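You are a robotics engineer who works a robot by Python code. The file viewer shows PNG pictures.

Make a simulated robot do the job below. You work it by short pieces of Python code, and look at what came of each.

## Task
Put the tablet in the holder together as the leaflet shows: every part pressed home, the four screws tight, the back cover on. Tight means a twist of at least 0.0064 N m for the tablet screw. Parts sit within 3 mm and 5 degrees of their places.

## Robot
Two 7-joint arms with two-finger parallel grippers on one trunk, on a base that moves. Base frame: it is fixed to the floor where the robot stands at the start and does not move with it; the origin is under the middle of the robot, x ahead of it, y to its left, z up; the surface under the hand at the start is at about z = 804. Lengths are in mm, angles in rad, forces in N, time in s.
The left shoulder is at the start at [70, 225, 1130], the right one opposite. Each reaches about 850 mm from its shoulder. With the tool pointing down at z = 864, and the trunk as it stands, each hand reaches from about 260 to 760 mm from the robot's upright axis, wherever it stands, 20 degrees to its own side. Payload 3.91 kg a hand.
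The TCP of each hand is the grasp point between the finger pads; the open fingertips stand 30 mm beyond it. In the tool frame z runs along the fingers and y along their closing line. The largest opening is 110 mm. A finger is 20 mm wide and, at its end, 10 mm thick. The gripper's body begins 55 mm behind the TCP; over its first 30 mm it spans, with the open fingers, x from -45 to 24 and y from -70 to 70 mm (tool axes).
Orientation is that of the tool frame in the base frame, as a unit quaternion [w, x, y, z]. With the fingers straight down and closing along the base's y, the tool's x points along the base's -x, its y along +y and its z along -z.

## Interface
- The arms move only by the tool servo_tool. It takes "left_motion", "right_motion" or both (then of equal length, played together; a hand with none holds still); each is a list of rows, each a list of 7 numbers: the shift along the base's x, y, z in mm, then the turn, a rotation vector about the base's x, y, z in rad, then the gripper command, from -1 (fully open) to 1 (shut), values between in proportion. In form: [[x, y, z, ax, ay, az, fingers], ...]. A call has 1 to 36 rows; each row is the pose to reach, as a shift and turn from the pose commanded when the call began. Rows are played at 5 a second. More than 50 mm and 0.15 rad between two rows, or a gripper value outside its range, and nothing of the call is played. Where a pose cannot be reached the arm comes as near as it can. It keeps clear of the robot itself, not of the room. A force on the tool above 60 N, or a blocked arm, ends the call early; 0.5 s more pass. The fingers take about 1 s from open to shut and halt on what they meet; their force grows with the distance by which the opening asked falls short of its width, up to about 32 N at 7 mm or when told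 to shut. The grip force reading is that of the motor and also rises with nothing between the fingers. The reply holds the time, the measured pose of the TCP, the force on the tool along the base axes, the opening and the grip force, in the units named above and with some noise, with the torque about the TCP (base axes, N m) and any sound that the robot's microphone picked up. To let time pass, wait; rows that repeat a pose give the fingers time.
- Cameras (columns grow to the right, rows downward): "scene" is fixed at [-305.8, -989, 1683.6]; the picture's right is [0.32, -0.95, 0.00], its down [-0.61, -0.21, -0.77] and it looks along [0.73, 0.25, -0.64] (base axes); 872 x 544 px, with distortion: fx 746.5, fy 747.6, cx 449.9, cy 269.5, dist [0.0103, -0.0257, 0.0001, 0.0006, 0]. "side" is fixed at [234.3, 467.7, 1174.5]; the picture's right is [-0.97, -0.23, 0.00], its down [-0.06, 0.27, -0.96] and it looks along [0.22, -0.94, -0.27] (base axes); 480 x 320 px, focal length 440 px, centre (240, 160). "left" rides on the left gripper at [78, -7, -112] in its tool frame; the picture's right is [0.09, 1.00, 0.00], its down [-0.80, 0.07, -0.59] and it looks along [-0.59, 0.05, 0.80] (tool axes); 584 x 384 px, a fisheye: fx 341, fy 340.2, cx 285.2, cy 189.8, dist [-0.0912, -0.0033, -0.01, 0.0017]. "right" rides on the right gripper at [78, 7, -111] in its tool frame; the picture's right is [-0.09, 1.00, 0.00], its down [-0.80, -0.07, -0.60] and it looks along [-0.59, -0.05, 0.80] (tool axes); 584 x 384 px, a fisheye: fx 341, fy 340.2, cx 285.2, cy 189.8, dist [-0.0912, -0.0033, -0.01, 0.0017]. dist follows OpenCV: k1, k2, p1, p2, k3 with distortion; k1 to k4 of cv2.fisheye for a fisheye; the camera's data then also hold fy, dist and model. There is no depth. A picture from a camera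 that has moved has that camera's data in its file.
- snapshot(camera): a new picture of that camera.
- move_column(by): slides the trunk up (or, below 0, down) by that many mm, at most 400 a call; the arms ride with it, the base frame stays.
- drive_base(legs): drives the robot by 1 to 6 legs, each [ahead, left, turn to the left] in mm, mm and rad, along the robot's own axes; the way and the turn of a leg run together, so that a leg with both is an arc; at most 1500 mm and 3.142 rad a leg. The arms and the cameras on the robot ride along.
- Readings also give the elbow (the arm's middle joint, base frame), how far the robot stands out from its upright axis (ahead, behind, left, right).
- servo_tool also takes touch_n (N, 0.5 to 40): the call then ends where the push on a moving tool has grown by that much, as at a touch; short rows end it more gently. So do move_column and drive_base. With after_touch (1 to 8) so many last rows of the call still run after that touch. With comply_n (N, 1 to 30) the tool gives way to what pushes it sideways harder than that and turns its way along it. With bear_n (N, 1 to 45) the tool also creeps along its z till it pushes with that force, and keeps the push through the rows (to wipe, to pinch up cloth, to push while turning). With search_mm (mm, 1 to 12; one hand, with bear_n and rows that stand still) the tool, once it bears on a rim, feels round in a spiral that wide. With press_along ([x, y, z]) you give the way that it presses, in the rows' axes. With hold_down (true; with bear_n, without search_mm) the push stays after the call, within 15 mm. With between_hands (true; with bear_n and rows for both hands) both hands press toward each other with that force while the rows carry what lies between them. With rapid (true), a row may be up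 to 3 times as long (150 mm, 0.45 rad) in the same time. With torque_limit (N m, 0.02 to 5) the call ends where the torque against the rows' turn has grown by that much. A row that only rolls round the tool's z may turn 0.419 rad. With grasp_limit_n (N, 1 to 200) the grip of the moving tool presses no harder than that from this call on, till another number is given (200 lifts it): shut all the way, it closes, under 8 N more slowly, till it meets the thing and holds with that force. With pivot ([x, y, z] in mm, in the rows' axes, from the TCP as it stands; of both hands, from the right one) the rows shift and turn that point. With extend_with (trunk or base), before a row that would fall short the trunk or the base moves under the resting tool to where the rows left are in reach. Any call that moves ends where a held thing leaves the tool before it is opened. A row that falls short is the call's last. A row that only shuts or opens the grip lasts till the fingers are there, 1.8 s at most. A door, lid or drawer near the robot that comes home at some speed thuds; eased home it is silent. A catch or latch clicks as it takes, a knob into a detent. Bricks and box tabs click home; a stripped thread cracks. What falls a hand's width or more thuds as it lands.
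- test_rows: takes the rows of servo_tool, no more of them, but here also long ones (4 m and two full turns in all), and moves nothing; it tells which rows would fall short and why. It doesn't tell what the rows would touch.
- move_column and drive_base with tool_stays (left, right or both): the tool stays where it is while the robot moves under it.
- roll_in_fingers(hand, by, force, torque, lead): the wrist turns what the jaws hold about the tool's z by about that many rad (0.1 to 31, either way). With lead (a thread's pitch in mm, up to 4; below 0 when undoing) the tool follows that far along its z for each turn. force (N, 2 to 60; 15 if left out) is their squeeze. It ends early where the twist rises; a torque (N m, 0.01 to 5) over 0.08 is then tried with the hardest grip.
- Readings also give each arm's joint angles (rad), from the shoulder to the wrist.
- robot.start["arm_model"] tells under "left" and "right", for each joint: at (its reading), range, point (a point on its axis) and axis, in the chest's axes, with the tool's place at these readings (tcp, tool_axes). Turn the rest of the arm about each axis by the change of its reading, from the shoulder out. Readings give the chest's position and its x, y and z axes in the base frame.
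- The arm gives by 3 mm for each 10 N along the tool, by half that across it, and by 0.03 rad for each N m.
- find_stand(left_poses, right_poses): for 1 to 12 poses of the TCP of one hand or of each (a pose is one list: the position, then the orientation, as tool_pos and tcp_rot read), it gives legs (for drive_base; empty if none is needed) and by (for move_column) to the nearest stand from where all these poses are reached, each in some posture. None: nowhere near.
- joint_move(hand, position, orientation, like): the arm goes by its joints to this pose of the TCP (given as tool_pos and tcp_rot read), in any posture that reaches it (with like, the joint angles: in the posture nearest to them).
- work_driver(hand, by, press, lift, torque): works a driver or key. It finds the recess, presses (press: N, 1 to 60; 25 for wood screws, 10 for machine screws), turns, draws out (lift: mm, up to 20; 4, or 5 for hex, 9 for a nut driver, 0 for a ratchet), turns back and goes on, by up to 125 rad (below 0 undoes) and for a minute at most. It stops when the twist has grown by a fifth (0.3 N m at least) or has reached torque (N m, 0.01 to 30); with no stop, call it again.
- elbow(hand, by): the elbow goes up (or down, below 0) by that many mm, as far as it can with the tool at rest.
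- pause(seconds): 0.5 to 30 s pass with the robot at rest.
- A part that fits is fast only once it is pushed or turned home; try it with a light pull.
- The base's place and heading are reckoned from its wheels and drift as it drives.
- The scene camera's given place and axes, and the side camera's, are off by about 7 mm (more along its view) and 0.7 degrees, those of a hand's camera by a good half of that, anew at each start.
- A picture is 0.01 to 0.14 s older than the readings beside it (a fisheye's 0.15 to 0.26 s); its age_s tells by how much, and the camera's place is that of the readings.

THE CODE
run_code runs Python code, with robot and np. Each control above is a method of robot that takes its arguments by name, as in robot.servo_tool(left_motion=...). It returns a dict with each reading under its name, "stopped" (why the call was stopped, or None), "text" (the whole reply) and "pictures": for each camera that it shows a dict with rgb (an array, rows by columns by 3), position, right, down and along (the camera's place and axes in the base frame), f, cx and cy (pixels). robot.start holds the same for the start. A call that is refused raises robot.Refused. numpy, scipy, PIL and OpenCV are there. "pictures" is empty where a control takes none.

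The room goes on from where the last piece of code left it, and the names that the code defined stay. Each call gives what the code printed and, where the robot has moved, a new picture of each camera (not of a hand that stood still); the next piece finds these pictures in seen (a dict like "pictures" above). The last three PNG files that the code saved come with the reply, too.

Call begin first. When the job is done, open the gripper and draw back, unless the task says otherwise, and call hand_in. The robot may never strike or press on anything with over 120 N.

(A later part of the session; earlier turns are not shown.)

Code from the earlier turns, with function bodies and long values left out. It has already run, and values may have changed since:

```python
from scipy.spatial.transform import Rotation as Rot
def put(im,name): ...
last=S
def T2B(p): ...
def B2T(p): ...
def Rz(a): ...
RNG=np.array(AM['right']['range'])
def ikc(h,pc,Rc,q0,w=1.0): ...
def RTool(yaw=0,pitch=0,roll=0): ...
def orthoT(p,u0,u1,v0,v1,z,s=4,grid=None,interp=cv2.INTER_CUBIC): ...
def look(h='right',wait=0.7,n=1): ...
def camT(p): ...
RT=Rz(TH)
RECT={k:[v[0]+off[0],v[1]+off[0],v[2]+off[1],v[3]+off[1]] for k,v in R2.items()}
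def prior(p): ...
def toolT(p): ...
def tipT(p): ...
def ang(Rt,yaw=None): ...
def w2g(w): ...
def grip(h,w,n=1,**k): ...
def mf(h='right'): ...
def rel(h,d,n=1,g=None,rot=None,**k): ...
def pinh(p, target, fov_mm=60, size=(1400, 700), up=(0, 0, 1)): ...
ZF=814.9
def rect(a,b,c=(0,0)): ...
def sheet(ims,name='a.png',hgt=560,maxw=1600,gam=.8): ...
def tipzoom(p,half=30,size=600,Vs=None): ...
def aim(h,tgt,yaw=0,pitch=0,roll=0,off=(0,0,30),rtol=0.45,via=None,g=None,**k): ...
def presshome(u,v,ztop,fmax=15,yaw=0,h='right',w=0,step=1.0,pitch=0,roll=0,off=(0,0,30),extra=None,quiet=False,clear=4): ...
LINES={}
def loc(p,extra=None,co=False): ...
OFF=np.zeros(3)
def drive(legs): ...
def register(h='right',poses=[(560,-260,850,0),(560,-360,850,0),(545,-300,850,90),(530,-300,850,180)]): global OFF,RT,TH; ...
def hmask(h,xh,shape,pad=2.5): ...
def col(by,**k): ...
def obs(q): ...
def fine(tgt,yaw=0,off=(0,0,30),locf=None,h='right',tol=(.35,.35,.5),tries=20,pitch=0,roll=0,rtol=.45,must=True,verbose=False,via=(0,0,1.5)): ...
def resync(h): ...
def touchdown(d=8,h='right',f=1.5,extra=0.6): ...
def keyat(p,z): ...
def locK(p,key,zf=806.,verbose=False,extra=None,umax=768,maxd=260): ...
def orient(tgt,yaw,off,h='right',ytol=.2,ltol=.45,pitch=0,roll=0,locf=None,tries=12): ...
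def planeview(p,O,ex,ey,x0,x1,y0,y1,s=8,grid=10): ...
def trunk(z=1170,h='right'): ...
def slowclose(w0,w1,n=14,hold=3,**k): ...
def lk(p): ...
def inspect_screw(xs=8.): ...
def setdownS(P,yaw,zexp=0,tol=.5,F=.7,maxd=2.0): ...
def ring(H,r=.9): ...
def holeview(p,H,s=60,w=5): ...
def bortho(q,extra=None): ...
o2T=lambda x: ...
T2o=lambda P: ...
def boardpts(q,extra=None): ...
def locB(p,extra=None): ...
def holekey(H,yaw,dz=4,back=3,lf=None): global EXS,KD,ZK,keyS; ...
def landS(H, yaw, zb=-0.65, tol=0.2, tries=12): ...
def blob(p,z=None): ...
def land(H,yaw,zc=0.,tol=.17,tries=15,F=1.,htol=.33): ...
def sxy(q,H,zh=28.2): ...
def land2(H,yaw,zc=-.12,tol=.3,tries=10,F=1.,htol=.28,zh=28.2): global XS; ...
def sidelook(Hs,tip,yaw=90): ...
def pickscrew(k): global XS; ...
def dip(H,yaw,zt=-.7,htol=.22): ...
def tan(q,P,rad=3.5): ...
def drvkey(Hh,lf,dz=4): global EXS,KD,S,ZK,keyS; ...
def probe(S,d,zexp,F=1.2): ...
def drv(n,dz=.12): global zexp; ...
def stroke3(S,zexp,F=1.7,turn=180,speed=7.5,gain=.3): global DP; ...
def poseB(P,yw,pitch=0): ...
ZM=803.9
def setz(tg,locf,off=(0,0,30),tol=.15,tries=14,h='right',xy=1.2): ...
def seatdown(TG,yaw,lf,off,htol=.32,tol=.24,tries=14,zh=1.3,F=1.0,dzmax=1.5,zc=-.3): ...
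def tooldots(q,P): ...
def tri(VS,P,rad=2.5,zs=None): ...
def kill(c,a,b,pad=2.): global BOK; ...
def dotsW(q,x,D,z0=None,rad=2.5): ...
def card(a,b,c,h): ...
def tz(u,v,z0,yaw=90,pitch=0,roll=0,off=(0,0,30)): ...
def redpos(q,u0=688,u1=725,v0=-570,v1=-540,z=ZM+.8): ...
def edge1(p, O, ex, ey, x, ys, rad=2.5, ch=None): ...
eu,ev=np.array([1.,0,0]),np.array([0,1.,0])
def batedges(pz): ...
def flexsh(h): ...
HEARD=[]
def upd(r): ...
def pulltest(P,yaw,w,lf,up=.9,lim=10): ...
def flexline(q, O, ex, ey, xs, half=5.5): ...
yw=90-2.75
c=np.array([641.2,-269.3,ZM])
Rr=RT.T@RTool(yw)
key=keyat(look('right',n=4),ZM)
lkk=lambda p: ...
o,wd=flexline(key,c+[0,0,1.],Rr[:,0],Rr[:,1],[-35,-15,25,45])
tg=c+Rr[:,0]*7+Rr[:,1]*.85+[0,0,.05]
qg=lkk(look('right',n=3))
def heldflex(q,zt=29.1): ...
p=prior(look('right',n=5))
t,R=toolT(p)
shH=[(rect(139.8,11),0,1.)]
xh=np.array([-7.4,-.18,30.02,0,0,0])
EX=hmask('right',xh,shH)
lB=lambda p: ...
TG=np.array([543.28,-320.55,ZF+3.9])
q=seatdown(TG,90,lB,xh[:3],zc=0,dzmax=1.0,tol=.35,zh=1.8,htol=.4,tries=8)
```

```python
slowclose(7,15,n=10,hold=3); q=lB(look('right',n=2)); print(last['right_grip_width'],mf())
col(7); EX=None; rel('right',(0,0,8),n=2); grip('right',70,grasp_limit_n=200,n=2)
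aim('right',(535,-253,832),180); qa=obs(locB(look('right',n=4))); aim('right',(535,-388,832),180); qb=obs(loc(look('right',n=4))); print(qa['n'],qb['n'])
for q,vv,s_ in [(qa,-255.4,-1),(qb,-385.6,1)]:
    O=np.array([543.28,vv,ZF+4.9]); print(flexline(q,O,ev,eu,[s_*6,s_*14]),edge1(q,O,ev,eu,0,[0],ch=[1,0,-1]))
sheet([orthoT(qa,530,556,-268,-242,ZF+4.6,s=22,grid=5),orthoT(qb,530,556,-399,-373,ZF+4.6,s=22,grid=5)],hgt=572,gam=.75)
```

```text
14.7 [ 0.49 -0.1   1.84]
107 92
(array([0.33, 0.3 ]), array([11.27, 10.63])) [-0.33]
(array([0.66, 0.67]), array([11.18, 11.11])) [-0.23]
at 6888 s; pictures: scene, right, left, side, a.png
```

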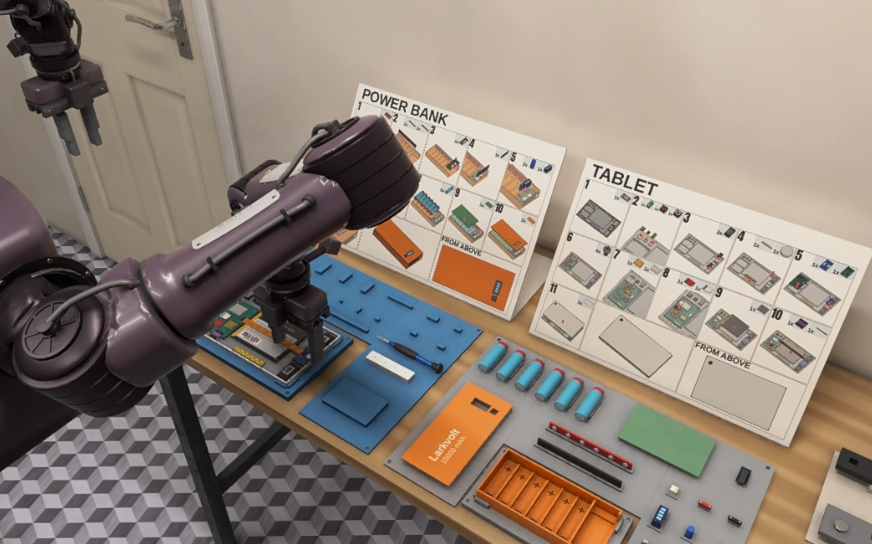

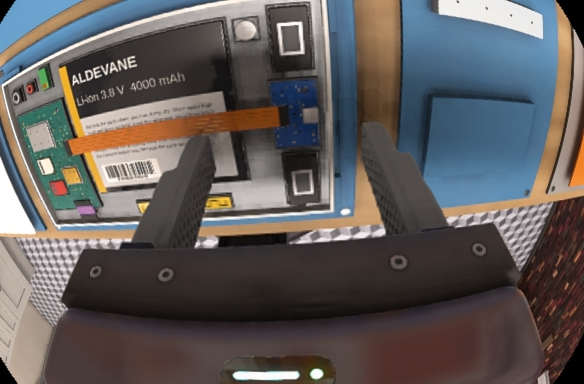

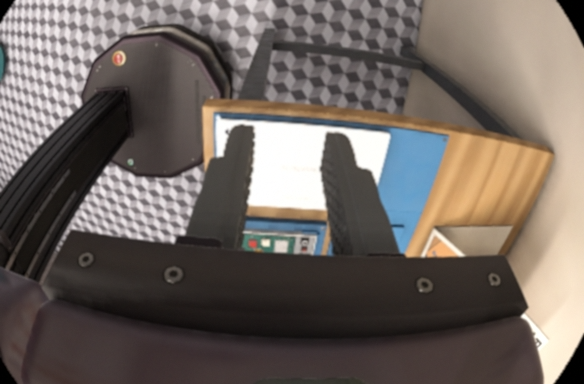

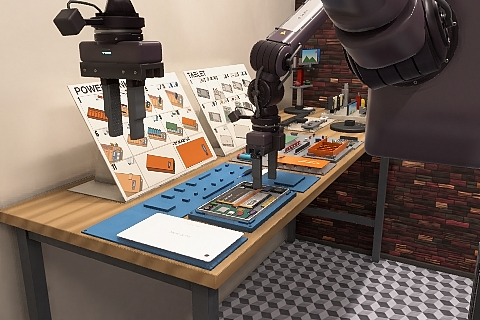

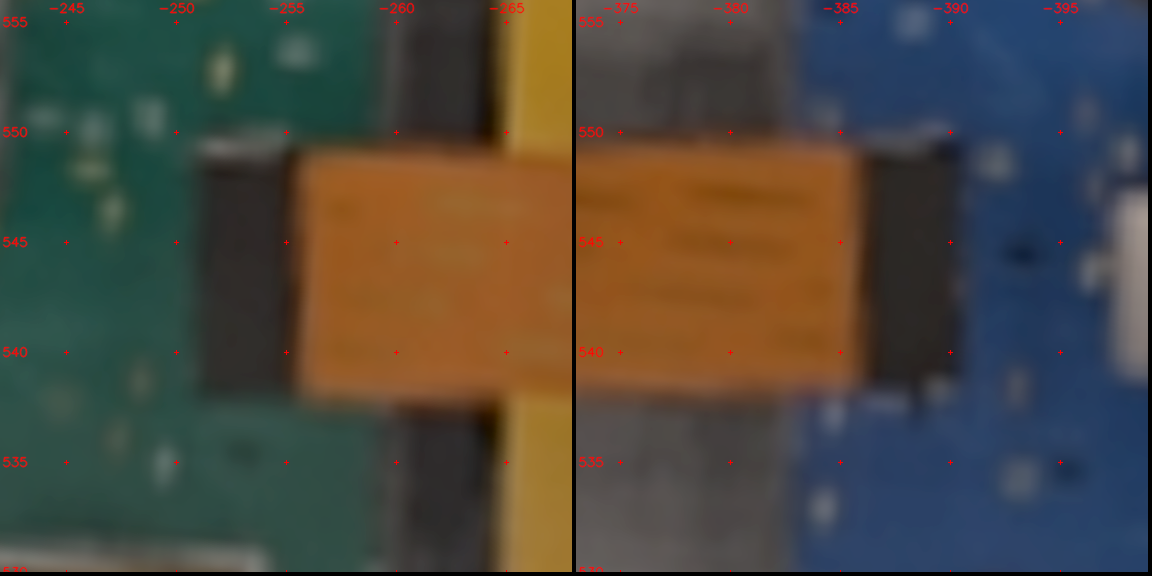

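```python
aim('right',(543.3,-340,835),180,g=1.); grip('right',0,n=2)
for vv in (-320.5,-258.5,-382.5):
    aim('right',(543.4,vv,830),180); q=presshome(543.4,vv,ZF+4.9,fmax=8,yaw=180,quiet=True)
print(HEARD)
```

```text
**  heard: snap
  >> heard: snap
['heard: snap', "stopped in row 16 (right hand): the force on the tool changed by as much as was asked; the commanded pose now lies on the row's line, as far along as the tool got"]
  touch at [-0.22 -0.25 -0.15] F [-0.11  0.74  1.22]
  end [-0.19 -0.3  -0.29] [-0.05 -2.52  7.23]
  touch at [ 0.24 -0.98 -0.12] F [0.79 0.03 0.97]
  end [ 0.27 -0.99 -0.73] [ 0.14 -1.6   9.9 ]
  touch at [0.85 0.04 0.16] F [-0.41 -0.66  1.83]
  end [ 0.86  0.02 -0.31] [-1.37 -1.83  9.23]
['heard: snap']
at 6928 s; pictures: scene, right, side
```

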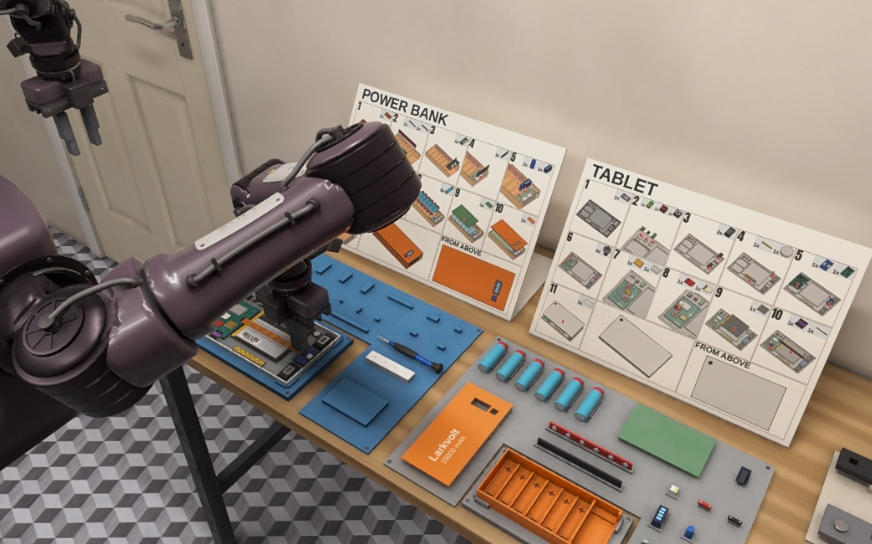

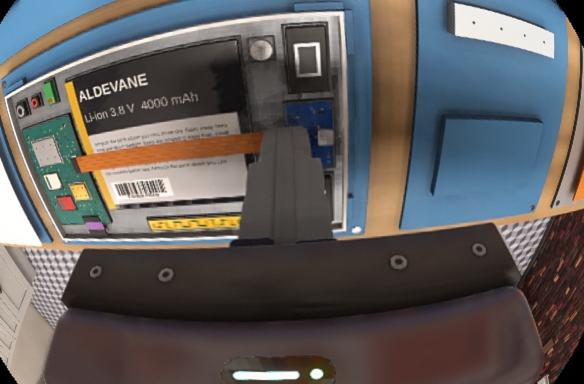

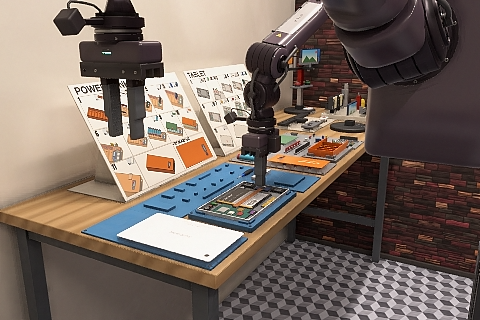

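```python
import linecache
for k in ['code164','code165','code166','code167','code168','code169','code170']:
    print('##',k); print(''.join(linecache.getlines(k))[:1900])
M=[]
for i in range(12):
    r=upd(robot.pause(seconds=.5)); M.append(r['right_moment'])
print(np.array(M).T); print(r['text'][:1500])
```

```text
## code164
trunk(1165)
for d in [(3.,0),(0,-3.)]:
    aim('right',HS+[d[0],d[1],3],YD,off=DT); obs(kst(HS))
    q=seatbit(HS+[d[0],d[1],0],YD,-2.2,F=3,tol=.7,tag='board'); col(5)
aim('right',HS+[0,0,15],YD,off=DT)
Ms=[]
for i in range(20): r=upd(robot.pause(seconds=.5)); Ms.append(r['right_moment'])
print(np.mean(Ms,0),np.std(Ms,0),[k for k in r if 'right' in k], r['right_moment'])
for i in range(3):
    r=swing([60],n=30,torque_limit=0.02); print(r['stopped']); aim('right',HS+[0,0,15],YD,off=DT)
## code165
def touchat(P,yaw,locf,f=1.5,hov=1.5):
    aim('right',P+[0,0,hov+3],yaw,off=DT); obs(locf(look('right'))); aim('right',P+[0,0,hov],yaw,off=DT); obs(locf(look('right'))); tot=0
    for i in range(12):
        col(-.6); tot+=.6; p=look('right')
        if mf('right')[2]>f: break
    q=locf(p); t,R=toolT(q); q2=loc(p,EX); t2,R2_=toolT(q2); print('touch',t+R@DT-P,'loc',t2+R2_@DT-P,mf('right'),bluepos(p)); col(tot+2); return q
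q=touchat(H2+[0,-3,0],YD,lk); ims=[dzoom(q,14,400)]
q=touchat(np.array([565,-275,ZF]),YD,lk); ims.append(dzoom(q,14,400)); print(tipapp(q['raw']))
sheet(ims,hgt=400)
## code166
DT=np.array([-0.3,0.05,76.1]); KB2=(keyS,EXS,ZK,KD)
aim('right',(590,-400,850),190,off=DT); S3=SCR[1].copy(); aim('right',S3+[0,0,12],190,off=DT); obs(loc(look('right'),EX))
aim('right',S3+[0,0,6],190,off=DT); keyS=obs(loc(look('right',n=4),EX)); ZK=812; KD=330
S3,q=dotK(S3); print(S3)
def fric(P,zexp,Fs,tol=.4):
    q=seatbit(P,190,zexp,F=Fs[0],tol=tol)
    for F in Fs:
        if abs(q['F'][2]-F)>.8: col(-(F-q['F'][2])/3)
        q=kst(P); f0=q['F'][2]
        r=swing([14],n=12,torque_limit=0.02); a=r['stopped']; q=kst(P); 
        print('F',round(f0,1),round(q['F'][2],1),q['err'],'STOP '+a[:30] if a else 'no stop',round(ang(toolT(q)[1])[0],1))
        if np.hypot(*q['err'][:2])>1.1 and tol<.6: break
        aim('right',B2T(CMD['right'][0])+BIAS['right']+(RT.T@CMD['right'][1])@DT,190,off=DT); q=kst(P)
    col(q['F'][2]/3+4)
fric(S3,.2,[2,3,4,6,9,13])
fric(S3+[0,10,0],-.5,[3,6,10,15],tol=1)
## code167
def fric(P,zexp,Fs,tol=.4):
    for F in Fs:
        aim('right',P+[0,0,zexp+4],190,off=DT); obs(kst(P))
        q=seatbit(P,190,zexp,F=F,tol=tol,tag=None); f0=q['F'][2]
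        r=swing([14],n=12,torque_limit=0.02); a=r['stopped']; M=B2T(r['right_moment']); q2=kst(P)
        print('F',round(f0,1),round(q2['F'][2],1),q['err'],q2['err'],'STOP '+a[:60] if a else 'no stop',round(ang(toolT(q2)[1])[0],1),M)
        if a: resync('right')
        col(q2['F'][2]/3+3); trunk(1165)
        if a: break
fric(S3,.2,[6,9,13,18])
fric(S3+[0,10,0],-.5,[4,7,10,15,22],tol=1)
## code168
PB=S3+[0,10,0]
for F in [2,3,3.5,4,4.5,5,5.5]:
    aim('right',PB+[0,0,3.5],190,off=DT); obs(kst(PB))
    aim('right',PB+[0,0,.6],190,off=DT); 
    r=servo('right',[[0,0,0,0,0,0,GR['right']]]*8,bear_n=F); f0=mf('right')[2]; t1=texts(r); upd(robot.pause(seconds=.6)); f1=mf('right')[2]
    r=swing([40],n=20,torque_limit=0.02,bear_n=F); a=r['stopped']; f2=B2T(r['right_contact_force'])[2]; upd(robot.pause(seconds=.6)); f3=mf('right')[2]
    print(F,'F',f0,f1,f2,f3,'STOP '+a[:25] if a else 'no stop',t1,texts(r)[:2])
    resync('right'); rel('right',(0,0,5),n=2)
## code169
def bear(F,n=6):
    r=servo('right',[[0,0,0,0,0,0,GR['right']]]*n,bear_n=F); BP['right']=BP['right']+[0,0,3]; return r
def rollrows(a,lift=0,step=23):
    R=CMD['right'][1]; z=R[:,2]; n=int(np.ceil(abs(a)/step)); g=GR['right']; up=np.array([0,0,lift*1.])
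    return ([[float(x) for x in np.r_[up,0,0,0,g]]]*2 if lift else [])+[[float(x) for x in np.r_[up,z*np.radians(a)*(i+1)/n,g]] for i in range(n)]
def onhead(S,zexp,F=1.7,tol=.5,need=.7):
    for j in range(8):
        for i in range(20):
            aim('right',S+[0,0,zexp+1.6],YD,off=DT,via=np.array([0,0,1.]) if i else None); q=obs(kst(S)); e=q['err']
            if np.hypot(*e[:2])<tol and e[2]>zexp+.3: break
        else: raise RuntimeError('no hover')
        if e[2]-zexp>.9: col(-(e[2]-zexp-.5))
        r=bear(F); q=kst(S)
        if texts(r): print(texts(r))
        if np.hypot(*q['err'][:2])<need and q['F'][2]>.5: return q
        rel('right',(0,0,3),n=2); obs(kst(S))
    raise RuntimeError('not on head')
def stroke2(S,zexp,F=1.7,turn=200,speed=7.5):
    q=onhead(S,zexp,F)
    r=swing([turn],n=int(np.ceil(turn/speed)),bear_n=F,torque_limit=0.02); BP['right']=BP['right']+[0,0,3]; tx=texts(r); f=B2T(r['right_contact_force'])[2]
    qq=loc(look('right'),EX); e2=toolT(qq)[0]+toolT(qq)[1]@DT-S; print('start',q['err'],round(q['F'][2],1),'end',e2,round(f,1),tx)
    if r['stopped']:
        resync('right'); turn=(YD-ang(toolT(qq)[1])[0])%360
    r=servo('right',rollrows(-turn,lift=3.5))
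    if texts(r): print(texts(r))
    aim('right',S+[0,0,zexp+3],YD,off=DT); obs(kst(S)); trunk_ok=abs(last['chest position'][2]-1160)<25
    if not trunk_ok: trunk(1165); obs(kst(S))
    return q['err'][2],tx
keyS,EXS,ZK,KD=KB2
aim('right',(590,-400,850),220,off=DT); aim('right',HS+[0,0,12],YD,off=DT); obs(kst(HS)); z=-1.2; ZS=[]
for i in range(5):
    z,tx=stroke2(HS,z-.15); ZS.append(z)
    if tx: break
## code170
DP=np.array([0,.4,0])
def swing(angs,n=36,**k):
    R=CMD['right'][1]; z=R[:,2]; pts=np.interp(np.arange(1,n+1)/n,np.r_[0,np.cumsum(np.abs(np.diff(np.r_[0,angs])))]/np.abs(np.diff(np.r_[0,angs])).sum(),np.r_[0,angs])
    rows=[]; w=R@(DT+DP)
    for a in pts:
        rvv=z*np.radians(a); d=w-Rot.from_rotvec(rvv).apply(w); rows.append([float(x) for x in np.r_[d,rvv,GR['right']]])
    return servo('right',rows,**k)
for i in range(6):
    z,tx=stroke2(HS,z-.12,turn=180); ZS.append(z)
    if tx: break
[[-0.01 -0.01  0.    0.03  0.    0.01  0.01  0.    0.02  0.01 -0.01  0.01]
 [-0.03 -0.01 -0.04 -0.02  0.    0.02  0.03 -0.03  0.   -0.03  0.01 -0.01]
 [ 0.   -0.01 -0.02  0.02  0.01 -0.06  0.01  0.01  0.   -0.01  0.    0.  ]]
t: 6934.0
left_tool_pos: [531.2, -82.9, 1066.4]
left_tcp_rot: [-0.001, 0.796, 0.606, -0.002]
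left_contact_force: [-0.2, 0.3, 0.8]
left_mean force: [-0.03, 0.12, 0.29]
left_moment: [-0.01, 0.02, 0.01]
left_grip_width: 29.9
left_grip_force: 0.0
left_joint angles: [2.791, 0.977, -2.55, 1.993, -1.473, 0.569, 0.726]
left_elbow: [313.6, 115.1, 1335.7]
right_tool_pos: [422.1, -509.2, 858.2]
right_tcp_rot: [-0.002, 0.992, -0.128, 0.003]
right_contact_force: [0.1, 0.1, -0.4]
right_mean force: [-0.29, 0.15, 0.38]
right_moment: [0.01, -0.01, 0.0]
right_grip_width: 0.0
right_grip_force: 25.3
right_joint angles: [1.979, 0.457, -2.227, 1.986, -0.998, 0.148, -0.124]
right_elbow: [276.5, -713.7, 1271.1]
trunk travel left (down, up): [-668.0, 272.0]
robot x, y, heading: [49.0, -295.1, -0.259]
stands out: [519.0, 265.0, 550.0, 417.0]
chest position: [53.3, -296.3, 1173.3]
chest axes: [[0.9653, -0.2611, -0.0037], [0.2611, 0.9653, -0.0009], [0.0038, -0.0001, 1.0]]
at 6934 s; pictures: scene, side
```

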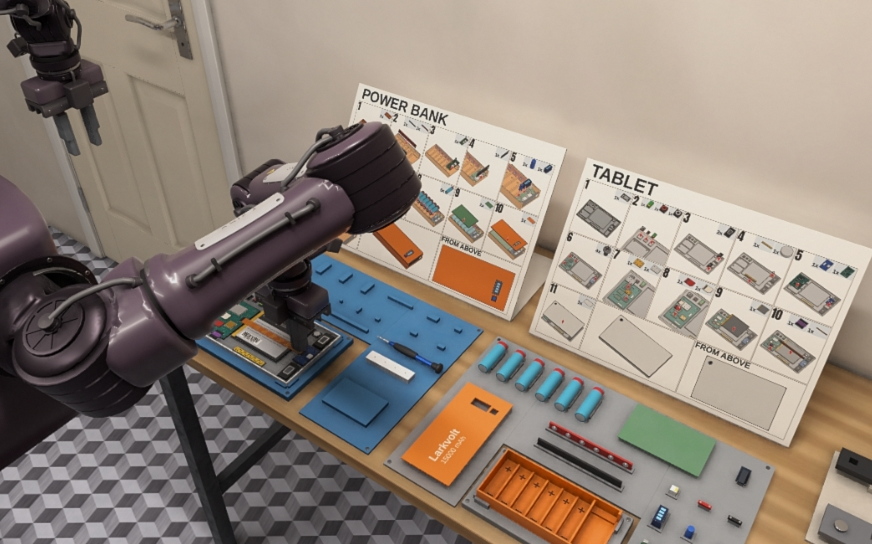

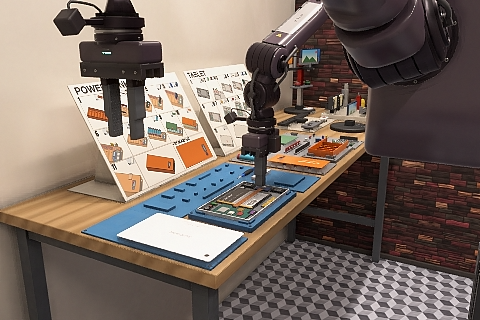

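```python
rel('right',(0,0,20),n=2); trunk(1165); grip('right',70)
aim('right',(543,-425,835),90); qe=obs(loc(look('right',n=4))); aim('right',(543,-385,835),90,45); qe2=obs(loc(look('right',n=4))); aim('right',(543,-420,900),90,0)
resync('left'); aim('left',(560,-20,950),-90,0,g=w2g(90)); VC=[]
for P,yw,pt_ in [((568,-110,900),-90,0),((490,-96,850),-90,0),((640,-96,850),-90,0),((568,-96,850),-180,0),((645,-96,840),-180,0)]:
    aim('left',P,yw,pt_); VC.append(obs(prior(look('left',n=3))))
aim('left',(568,-96,880),-90,0); aim('left',(568,-85,835),-90,50); VC.append(obs(prior(look('left',n=5)))); aim('left',(560,-20,950),-90,0)
put(orthoT(VC[0],440,700,-190,-10,812,s=4,grid=20),'a.png')
sheet([orthoT(qe,470,620,-440,-385,820.8,s=5,grid=10),pinh(qe2,np.array([543,-414,816.]),160,(1100,400))],'b.png',hgt=500,maxw=1700)
put(pinh(VC[-1],np.array([620,-34,809.]),130,(1400,420)),'c.png')
```

```text
at 6968 s; pictures: scene, right, left, side, a.png, b.png, c.png
```

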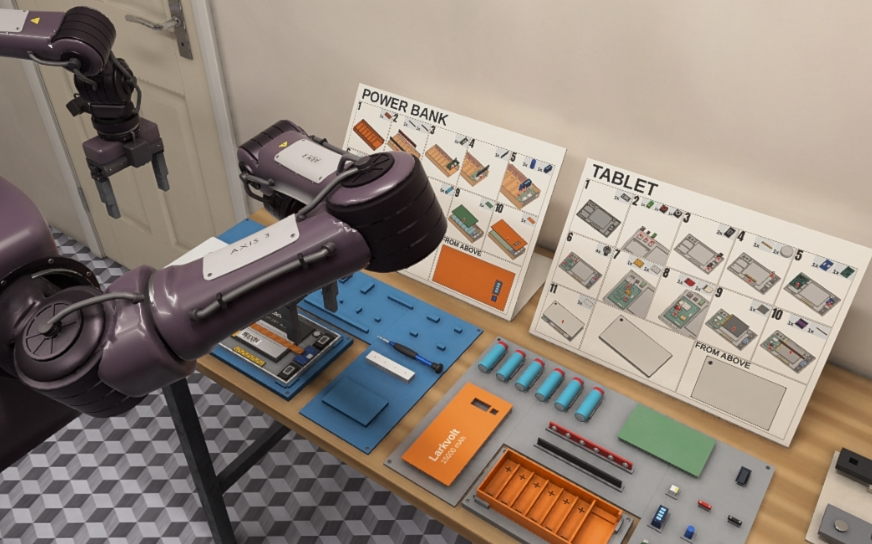

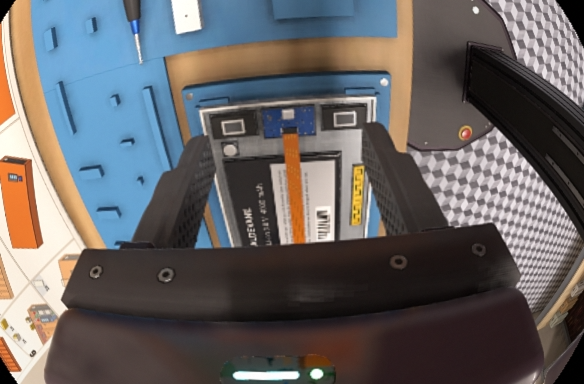

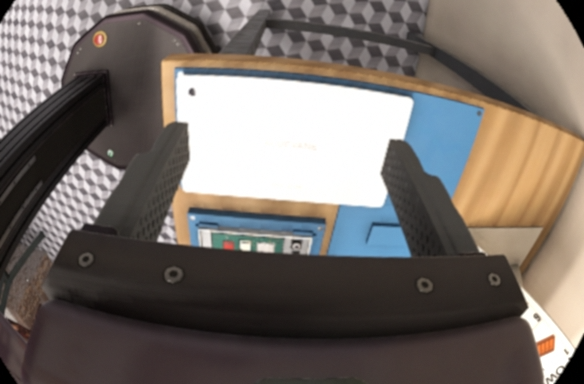

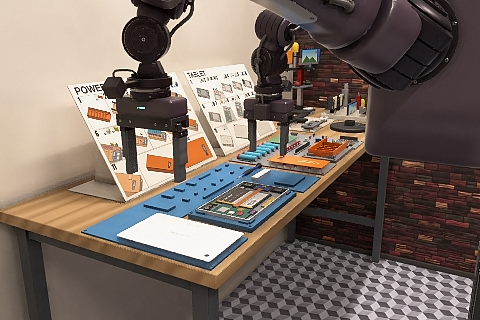

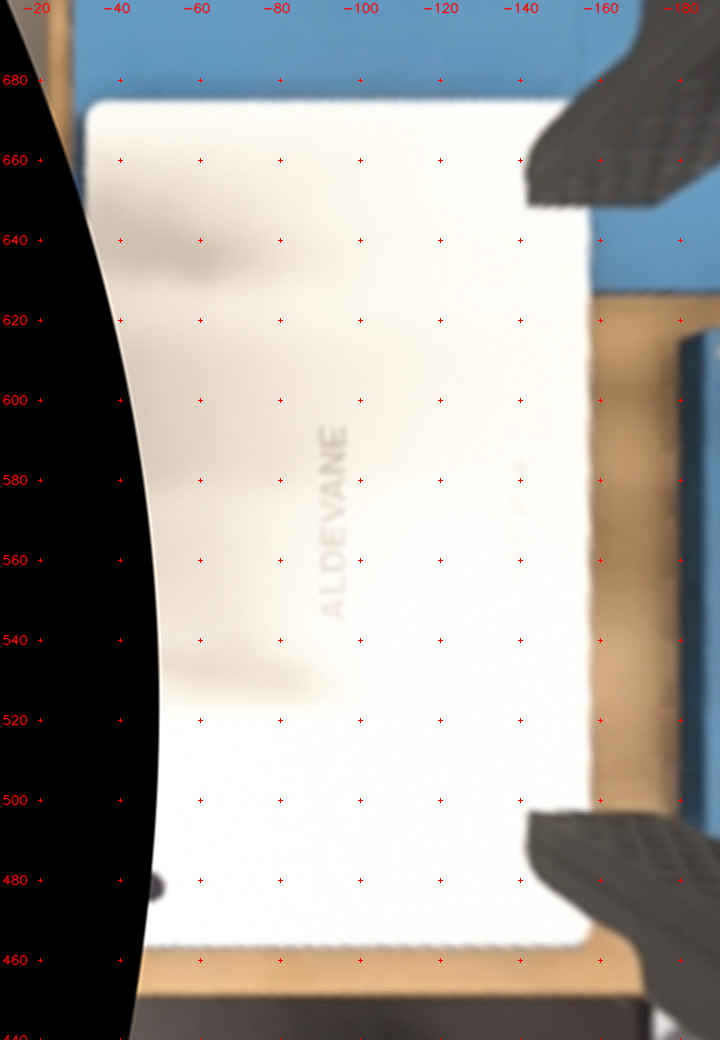

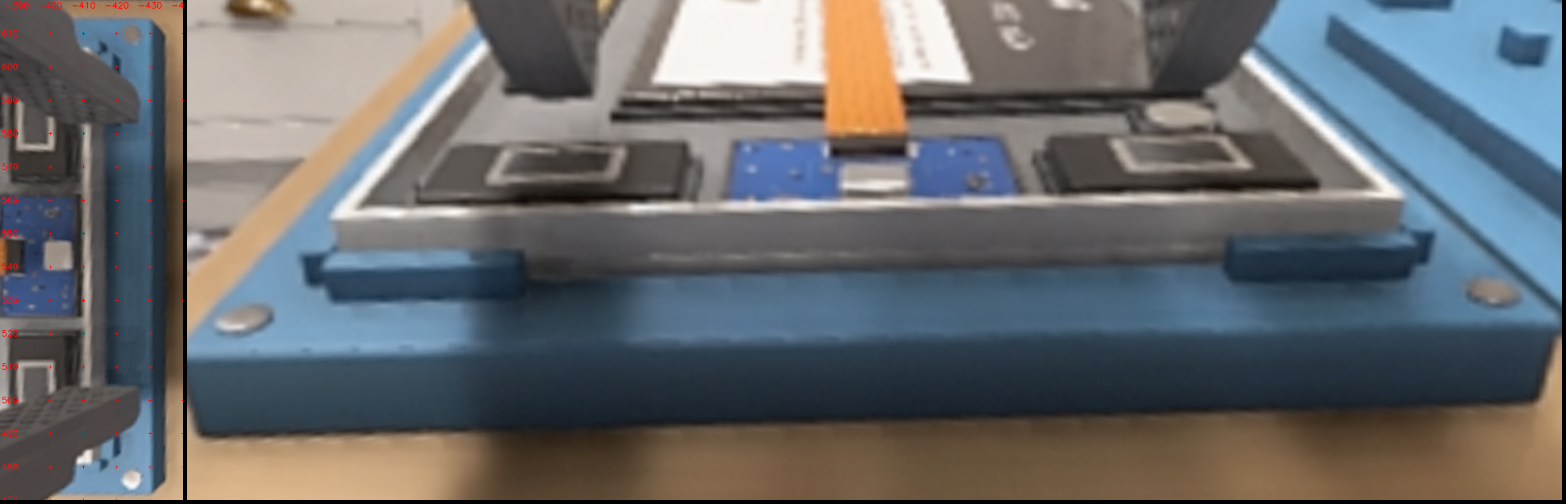

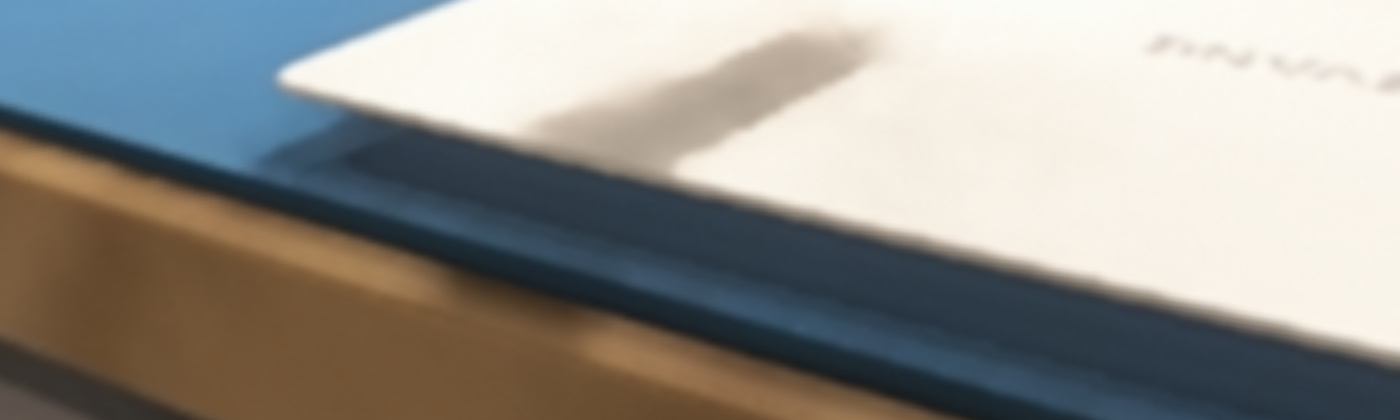

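```python
C0=np.array([569.3,-94.5]); C1=np.array([543.27,-307.03]); HL=115.4
def cpose(s,z):
    c=C0+(C1-C0)*s; a=np.radians(-90*s); d=np.array([np.cos(a),np.sin(a)])*HL
    return (np.r_[c-d,z],-90*s),(np.r_[c+d,z],180-90*s)
def poseB(P,yw,pitch=0):
    R=RTool(yw,pitch); p=T2B(np.array(P,float))-OFF-R[:,2]*30; qx=Rot.from_matrix(R).as_quat(); return [float(x) for x in np.r_[p,qx[3],qx[:3]]]
path=[cpose(0,807),cpose(0,845),cpose(.25,845),cpose(.5,845),cpose(.75,845),cpose(1,845),cpose(1,817)]
r=robot.find_stand(left_poses=[poseB(*a[0]) for a in path],right_poses=[poseB(*a[1]) for a in path]); print(r['text'][:400])
for h in ('left','right'): print(h,[np.round(j['range'],2).tolist() for j in robot.start['arm_model'][h]['joints']] if 'joints' in robot.start['arm_model'][h] else robot.start['arm_model'][h].keys())
```

```text
legs: [[75.0, 75.0, 0.0], [0.0, 0.0, 0.262]]
by: 100.0
left dict_keys(['at', 'range', 'point', 'axis', 'slides', 'tcp', 'tool_axes'])
right dict_keys(['at', 'range', 'point', 'axis', 'slides', 'tcp', 'tool_axes'])
at 6968 s; pictures: scene, side
```

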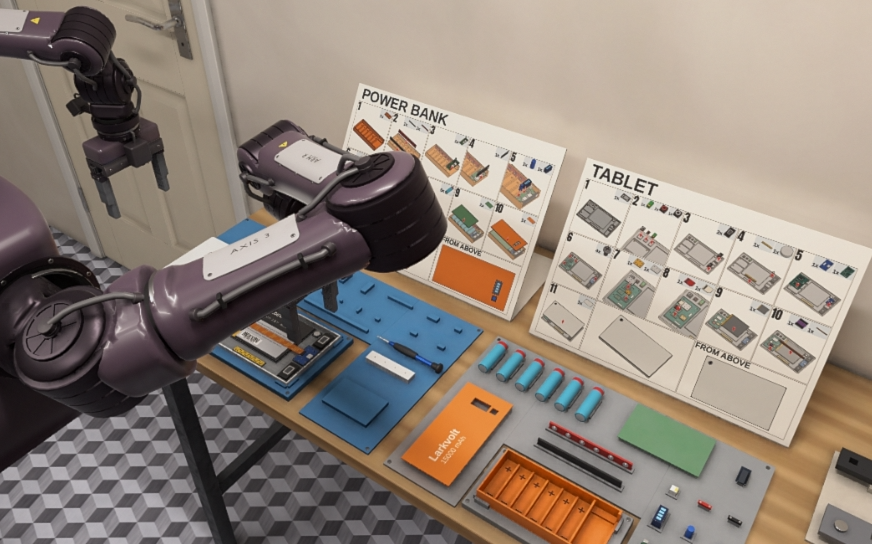

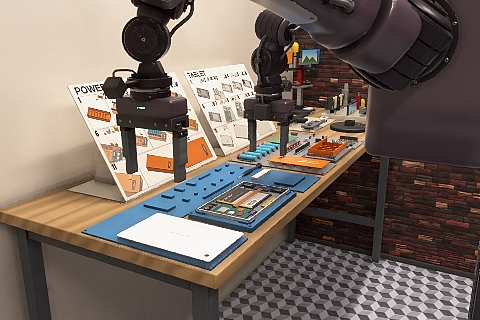

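```python
print(np.round(RNG,2).T); print(last['left_joint angles'],last['right_joint angles'])
def evalst(ua,va,phi,cz,lo=0):
    ch=np.array([ua+70*np.cos(np.radians(phi)),va+70*np.sin(np.radians(phi)),cz]); Rb=Rz(np.radians(phi)); out=[]
    for k,h in enumerate(('left','right')):
        q=np.array(last[h+'_joint angles'],float); ms=[]
        for a in path[::-1]:
            P,yw=a[k]; R=RT.T@RTool(yw+(lo if h=='left' else 0)); q,e,m=ikc(h,Rb.T@(P-R[:,2]*30-ch),Rb.T@R,q,w=3); ms.append((round(float(e),1),round(float(m),2)))
        out.append(ms); print('  ',h,ms[::-1],np.round(q,2))
for st in [(63,-150,0,1165),(80,-190,10,1165),(80,-190,10,1230),(100,-210,15,1230)]:
    print(st); evalst(*st)
```

```text
[[-1.15 -0.4  -2.57  0.03 -1.47 -2.01 -3.  ]
 [ 2.97  2.57  2.57  2.51  1.47  2.01  3.  ]]
[2.227, 0.942, -2.121, 2.021, -1.414, 0.33, 1.014] [2.03, 0.67, -2.032, 2.059, -1.26, 0.232, 1.33]
(63, -150, 0, 1165)
   left [(27.0, 0.0), (35.3, 0.0), (0.1, 0.04), (0.0, 0.35), (0.0, 0.38), (0.0, 0.38), (0.0, 0.37)] [ 1.35  0.55 -1.6   2.07 -1.47 -0.19  3.  ]
   right [(0.1, 0.2), (0.1, 0.21), (0.0, 0.34), (0.0, 0.32), (0.0, 0.27), (0.0, 0.18), (0.0, 0.21)] [ 1.67 -0.21 -2.12  0.88 -1.17  0.44 -0.42]
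(80, -190, 10, 1165)
   left [(13.5, 0.0), (20.9, 0.0), (0.1, 0.14), (0.0, 0.36), (0.0, 0.38), (0.0, 0.31), (0.1, 0.3)] [ 1.42  0.39 -1.67  2.04 -1.47 -0.17  3.  ]
   right [(0.1, 0.32), (0.0, 0.33), (0.0, 0.34), (0.0, 0.29), (0.0, 0.2), (0.1, 0.05), (0.1, 0.1)] [ 1.72  0.04 -2.09  1.18 -1.14  0.34 -0.23]
(80, -190, 10, 1230)
   left [(0.3, 0.0), (7.1, 0.0), (0.1, 0.23), (0.0, 0.35), (0.0, 0.36), (0.1, 0.3), (0.1, 0.3)] [ 1.34  0.34 -1.8   1.95 -1.36 -0.31  3.  ]
   right [(0.1, 0.31), (0.1, 0.32), (0.0, 0.34), (0.0, 0.31), (0.0, 0.25), (0.1, 0.18), (0.0, 0.24)] [ 1.53  0.02 -2.02  1.03 -1.15  0.19 -0.34]
(100, -210, 15, 1230)
   left [(0.2, 0.0), (3.5, 0.0), (0.1, 0.26), (0.0, 0.35), (0.0, 0.36), (0.1, 0.25), (0.1, 0.25)] [ 1.44  0.27 -1.91  1.98 -1.28 -0.26  3.  ]
   right [(0.0, 0.33), (0.0, 0.34), (0.0, 0.34), (0.0, 0.29), (0.0, 0.22), (0.1, 0.16), (0.1, 0.23)] [ 1.55  0.15 -2.03  1.21 -1.13  0.14 -0.21]
at 6968 s; pictures: none, as the robot has not moved
```

```python
for st in [(63,-150,0,1165),(63,-150,0,1220),(63,-170,0,1220),(80,-180,8,1220)]:
    print(st); evalst(*st,lo=-180)
```

```text
(63, -150, 0, 1165)
   left [(45.0, 0.0), (62.3, 0.0), (41.6, 0.0), (34.0, 0.0), (32.5, 0.0), (25.2, 0.0), (10.8, 0.0)] [ 0.21  0.44 -1.04  2.19  1.22 -2.01  3.  ]
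   right [(0.1, 0.2), (0.1, 0.21), (0.0, 0.34), (0.0, 0.32), (0.0, 0.27), (0.0, 0.18), (0.0, 0.21)] [ 1.67 -0.21 -2.12  0.88 -1.17  0.44 -0.42]
(63, -150, 0, 1220)
   left [(20.0, 0.0), (37.3, 0.0), (14.9, 0.0), (6.0, 0.0), (4.3, 0.0), (0.1, 0.0), (0.1, 0.07)] [ 0.28  0.41 -1.17  2.03  1.33 -2.01  3.  ]
   right [(0.2, 0.16), (0.1, 0.19), (0.0, 0.33), (0.0, 0.33), (0.0, 0.3), (0.0, 0.24), (0.0, 0.27)] [ 1.51 -0.24 -2.08  0.72 -1.19  0.32 -0.53]
(63, -170, 0, 1220)
   left [(16.3, 0.0), (33.5, 0.0), (12.2, 0.0), (5.9, 0.0), (5.0, 0.0), (0.2, 0.0), (0.1, 0.06)] [ 0.24  0.45 -1.11  2.07  1.29 -2.01  3.  ]
   right [(0.3, 0.06), (0.2, 0.1), (0.0, 0.33), (0.0, 0.34), (0.0, 0.31), (0.0, 0.25), (0.0, 0.28)] [ 1.51 -0.34 -2.17  0.63 -1.15  0.42 -0.5 ]
(80, -180, 8, 1220)
   left [(15.4, 0.0), (33.0, 0.0), (12.2, 0.0), (5.9, 0.0), (3.8, 0.0), (0.1, 0.0), (0.1, 0.07)] [ 0.3   0.36 -1.22  2.02  1.24 -2.01  3.  ]
   right [(0.1, 0.31), (0.1, 0.32), (0.0, 0.34), (0.0, 0.32), (0.0, 0.25), (0.1, 0.17), (0.0, 0.22)] [ 1.55 -0.01 -2.03  1.03 -1.16  0.22 -0.34]
at 6968 s; pictures: none, as the robot has not moved
```

```python
def evalst(ua,va,phi,cz,lo=0):
    ch=np.array([ua+70*np.cos(np.radians(phi)),va+70*np.sin(np.radians(phi)),cz]); Rb=Rz(np.radians(phi))
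    for k,h in enumerate(('left','right')):
        q=np.array(last[h+'_joint angles'],float); q[6]=-.3; ms=[]; qs=[]
        for a in path:
            P,yw=a[k]; R=RT.T@RTool(yw+(lo if h=='left' else 0)); q,e,m=ikc(h,Rb.T@(P-R[:,2]*30-ch),Rb.T@R,q,w=3); ms.append((round(float(e),1),round(float(m),2))); qs.append(q)
        print('  ',h,ms,np.round(qs[0],2),np.round(q,2))
for st in [(63,-150,0,1165),(63,-150,0,1220),(63,-130,0,1220),(80,-180,8,1220)]:
    print(st); evalst(*st,lo=-180)
```

```text
(63, -150, 0, 1165)
   left [(0.0, 0.36), (0.0, 0.31), (0.0, 0.33), (0.0, 0.4), (0.0, 0.4), (0.0, 0.39), (0.0, 0.38)] [ 1.85  0.32 -2.08  2.15 -1.08  0.01  0.19] [ 1.83  0.01 -2.04  1.65 -1.08  0.23 -1.51]
   right [(0.1, 0.2), (0.1, 0.21), (0.0, 0.34), (0.0, 0.32), (0.0, 0.27), (0.0, 0.18), (0.0, 0.21)] [ 1.67 -0.21 -2.12  0.88 -1.17  0.44 -0.42] [ 1.83  1.05 -2.09  1.99 -1.26  0.01  0.91]
(63, -150, 0, 1220)
   left [(0.0, 0.37), (0.0, 0.38), (0.0, 0.38), (0.0, 0.39), (0.0, 0.39), (0.0, 0.37), (0.0, 0.36)] [ 1.65  0.32 -2.09  2.05 -1.09 -0.15  0.09] [ 1.65  0.01 -2.04  1.56 -1.1   0.09 -1.59]
   right [(0.2, 0.16), (0.1, 0.19), (0.0, 0.33), (0.0, 0.33), (0.0, 0.3), (0.0, 0.24), (0.0, 0.27)] [ 1.51 -0.24 -2.08  0.72 -1.19  0.32 -0.53] [ 1.58  1.04 -1.97  1.91 -1.2  -0.11  0.85]
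(63, -130, 0, 1220)
   left [(0.0, 0.38), (0.0, 0.39), (0.0, 0.39), (0.0, 0.39), (0.0, 0.38), (0.0, 0.35), (0.0, 0.35)] [ 1.65  0.25 -2.08  2.01 -1.09 -0.13  0.13] [ 1.64 -0.05 -2.03  1.49 -1.12  0.11 -1.59]
   right [(0.1, 0.24), (0.1, 0.26), (0.0, 0.33), (0.0, 0.33), (0.0, 0.29), (0.0, 0.22), (0.0, 0.26)] [ 1.52 -0.16 -2.05  0.82 -1.18  0.28 -0.53] [ 1.57  1.09 -1.95  1.89 -1.21 -0.12  0.78]
(80, -180, 8, 1220)
   left [(0.0, 0.38), (0.0, 0.39), (0.0, 0.39), (0.0, 0.39), (0.0, 0.39), (0.0, 0.31), (0.1, 0.31)] [ 1.65  0.24 -2.09  2.03 -1.09 -0.13  0.02] [ 1.64 -0.09 -2.02  1.53 -1.12  0.09 -1.66]
   right [(0.1, 0.31), (0.1, 0.32), (0.0, 0.34), (0.0, 0.32), (0.0, 0.25), (0.1, 0.17), (0.0, 0.22)] [ 1.55 -0.01 -2.03  1.03 -1.16  0.22 -0.34] [ 1.45  1.27 -1.84  2.07 -1.24 -0.21  0.91]
at 6968 s; pictures: none, as the robot has not moved
```

```python
trunk(1190); resync('left'); aim('left',(540,30,980),-90,0,g=w2g(48))
drive([[0,126,0]]); print(B2T(last['chest position']))
register(poses=[(545,-300,850,90),(540,-300,850,180),(555,-270,850,40),(543,-330,850,135)])
aim('right',(543.3,-422.4,860),90,0,g=w2g(48))
aim('left',(540,60,980),-180,0); aim('left',(540,0,950),-270,0); aim('left',(543.3,-191.6,880),-270,0)
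aim('left',(543.3,-191.6,830),-270,0); aim('right',(543.3,-422.4,830),90,0)
qr=obs(loc(look('right',n=4))); ql=obs(loc(look('left',n=4)))
for q in (qr,ql): print(q['n'],q['rms'],tipT(q),ang(toolT(q)[1]),camT(q)[0]-camT(prior(q['raw']))[0],q['j'])
```

```text
None [85.2, -169.1, -0.268]
[ 132.54 -139.9  1189.08]
[-1.13 -0.    0.65] [ 0.06  0.11 -0.18] 27 0.02
[-0.7  -1.39  0.72] [-0.04  0.06 -0.16] 72 0.07
[-1.31  0.4   0.51] [-0.1  -0.05 -0.39] 68 0.06
[-1.1  -0.81 -0.12] [ 0.11  0.   -0.3 ] 61 0.05
TH -0.25440859192867 OFF [6.5  3.39 0.03]
8 0.1990986206105765 [ 543.95 -419.91  830.09] [90.43  0.23 -0.04] [ 0.   -0.75 -0.44] [1.93, 1.009, -2.234, 2.002, -1.169, 0.021, 0.918]
44 0.03351543276023392 [ 544.96 -189.22  830.22] [90.07 -0.16  0.07] [-0.26  0.5  -0.27] [1.885, -0.026, -2.128, 1.662, -0.981, 0.264, -1.454]
at 7005 s; pictures: scene, right, left, side
```

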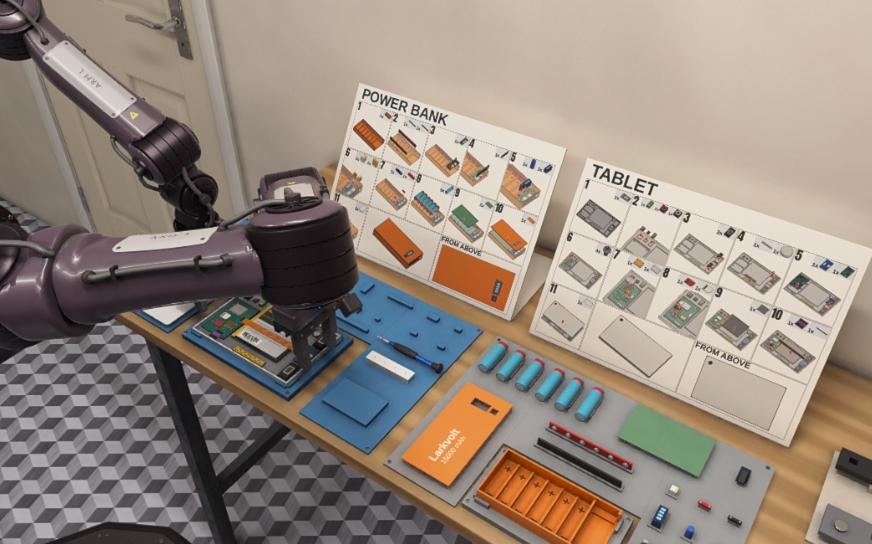

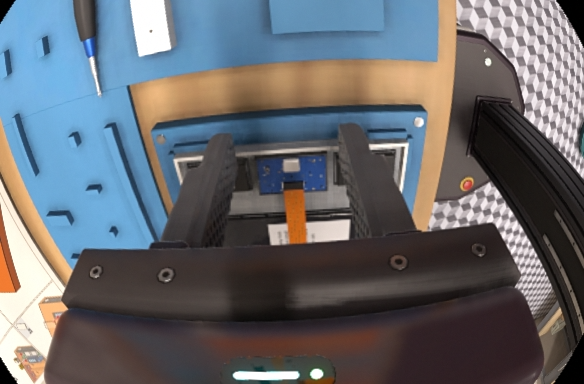

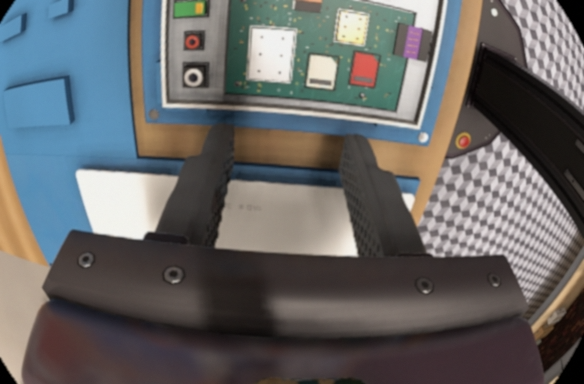

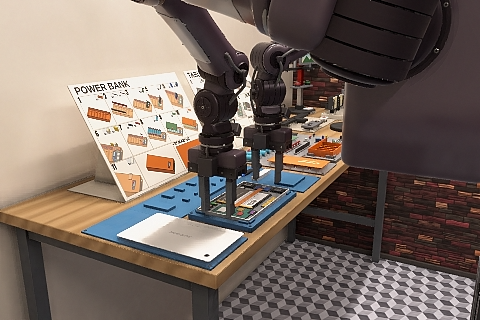

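```python
ZR=820.85
print([(k,np.round(v[:5],2).tolist()) for k,v in LINES.items() if k[0] not in RECT])
aim('left',(543.3,-191.0,823.5),-270,0); aim('right',(543.3,-423.0,823.5),90,0)
KR=obs(loc(look('right',n=6))); KL=obs(loc(look('left',n=6)))
GY=[1,1,1]
for q in (KR,KL): print(q['n'],tipT(q),ang(toolT(q)[1]))
O=np.array([0,0,ZR])
put(np.vstack([orthoT(KR,465,622,-432,-380,ZR,s=7,grid=10).transpose(1,0,2).copy(),orthoT(KL,465,622,-232,-180,ZR,s=7,grid=10).transpose(1,0,2).copy()]),'a.png')
```

```text
[(('rim', 0), [0.0, 481.66, -408.03, -206.03, 820.39]), (('rim', 1), [0.0, 604.88, -408.03, -206.03, 820.67]), (('rim', 2), [1.0, -411.01, 485.27, 601.27, 820.69]), (('rim', 3), [1.0, -203.11, 485.27, 601.27, 820.9])]
7 [ 542.81 -422.94  824.07] [89.95  0.2   0.03]
36 [ 543.4  -191.58  823.36] [90.09 -0.14  0.13]
at 7007 s; pictures: scene, right, left, side, a.png
```

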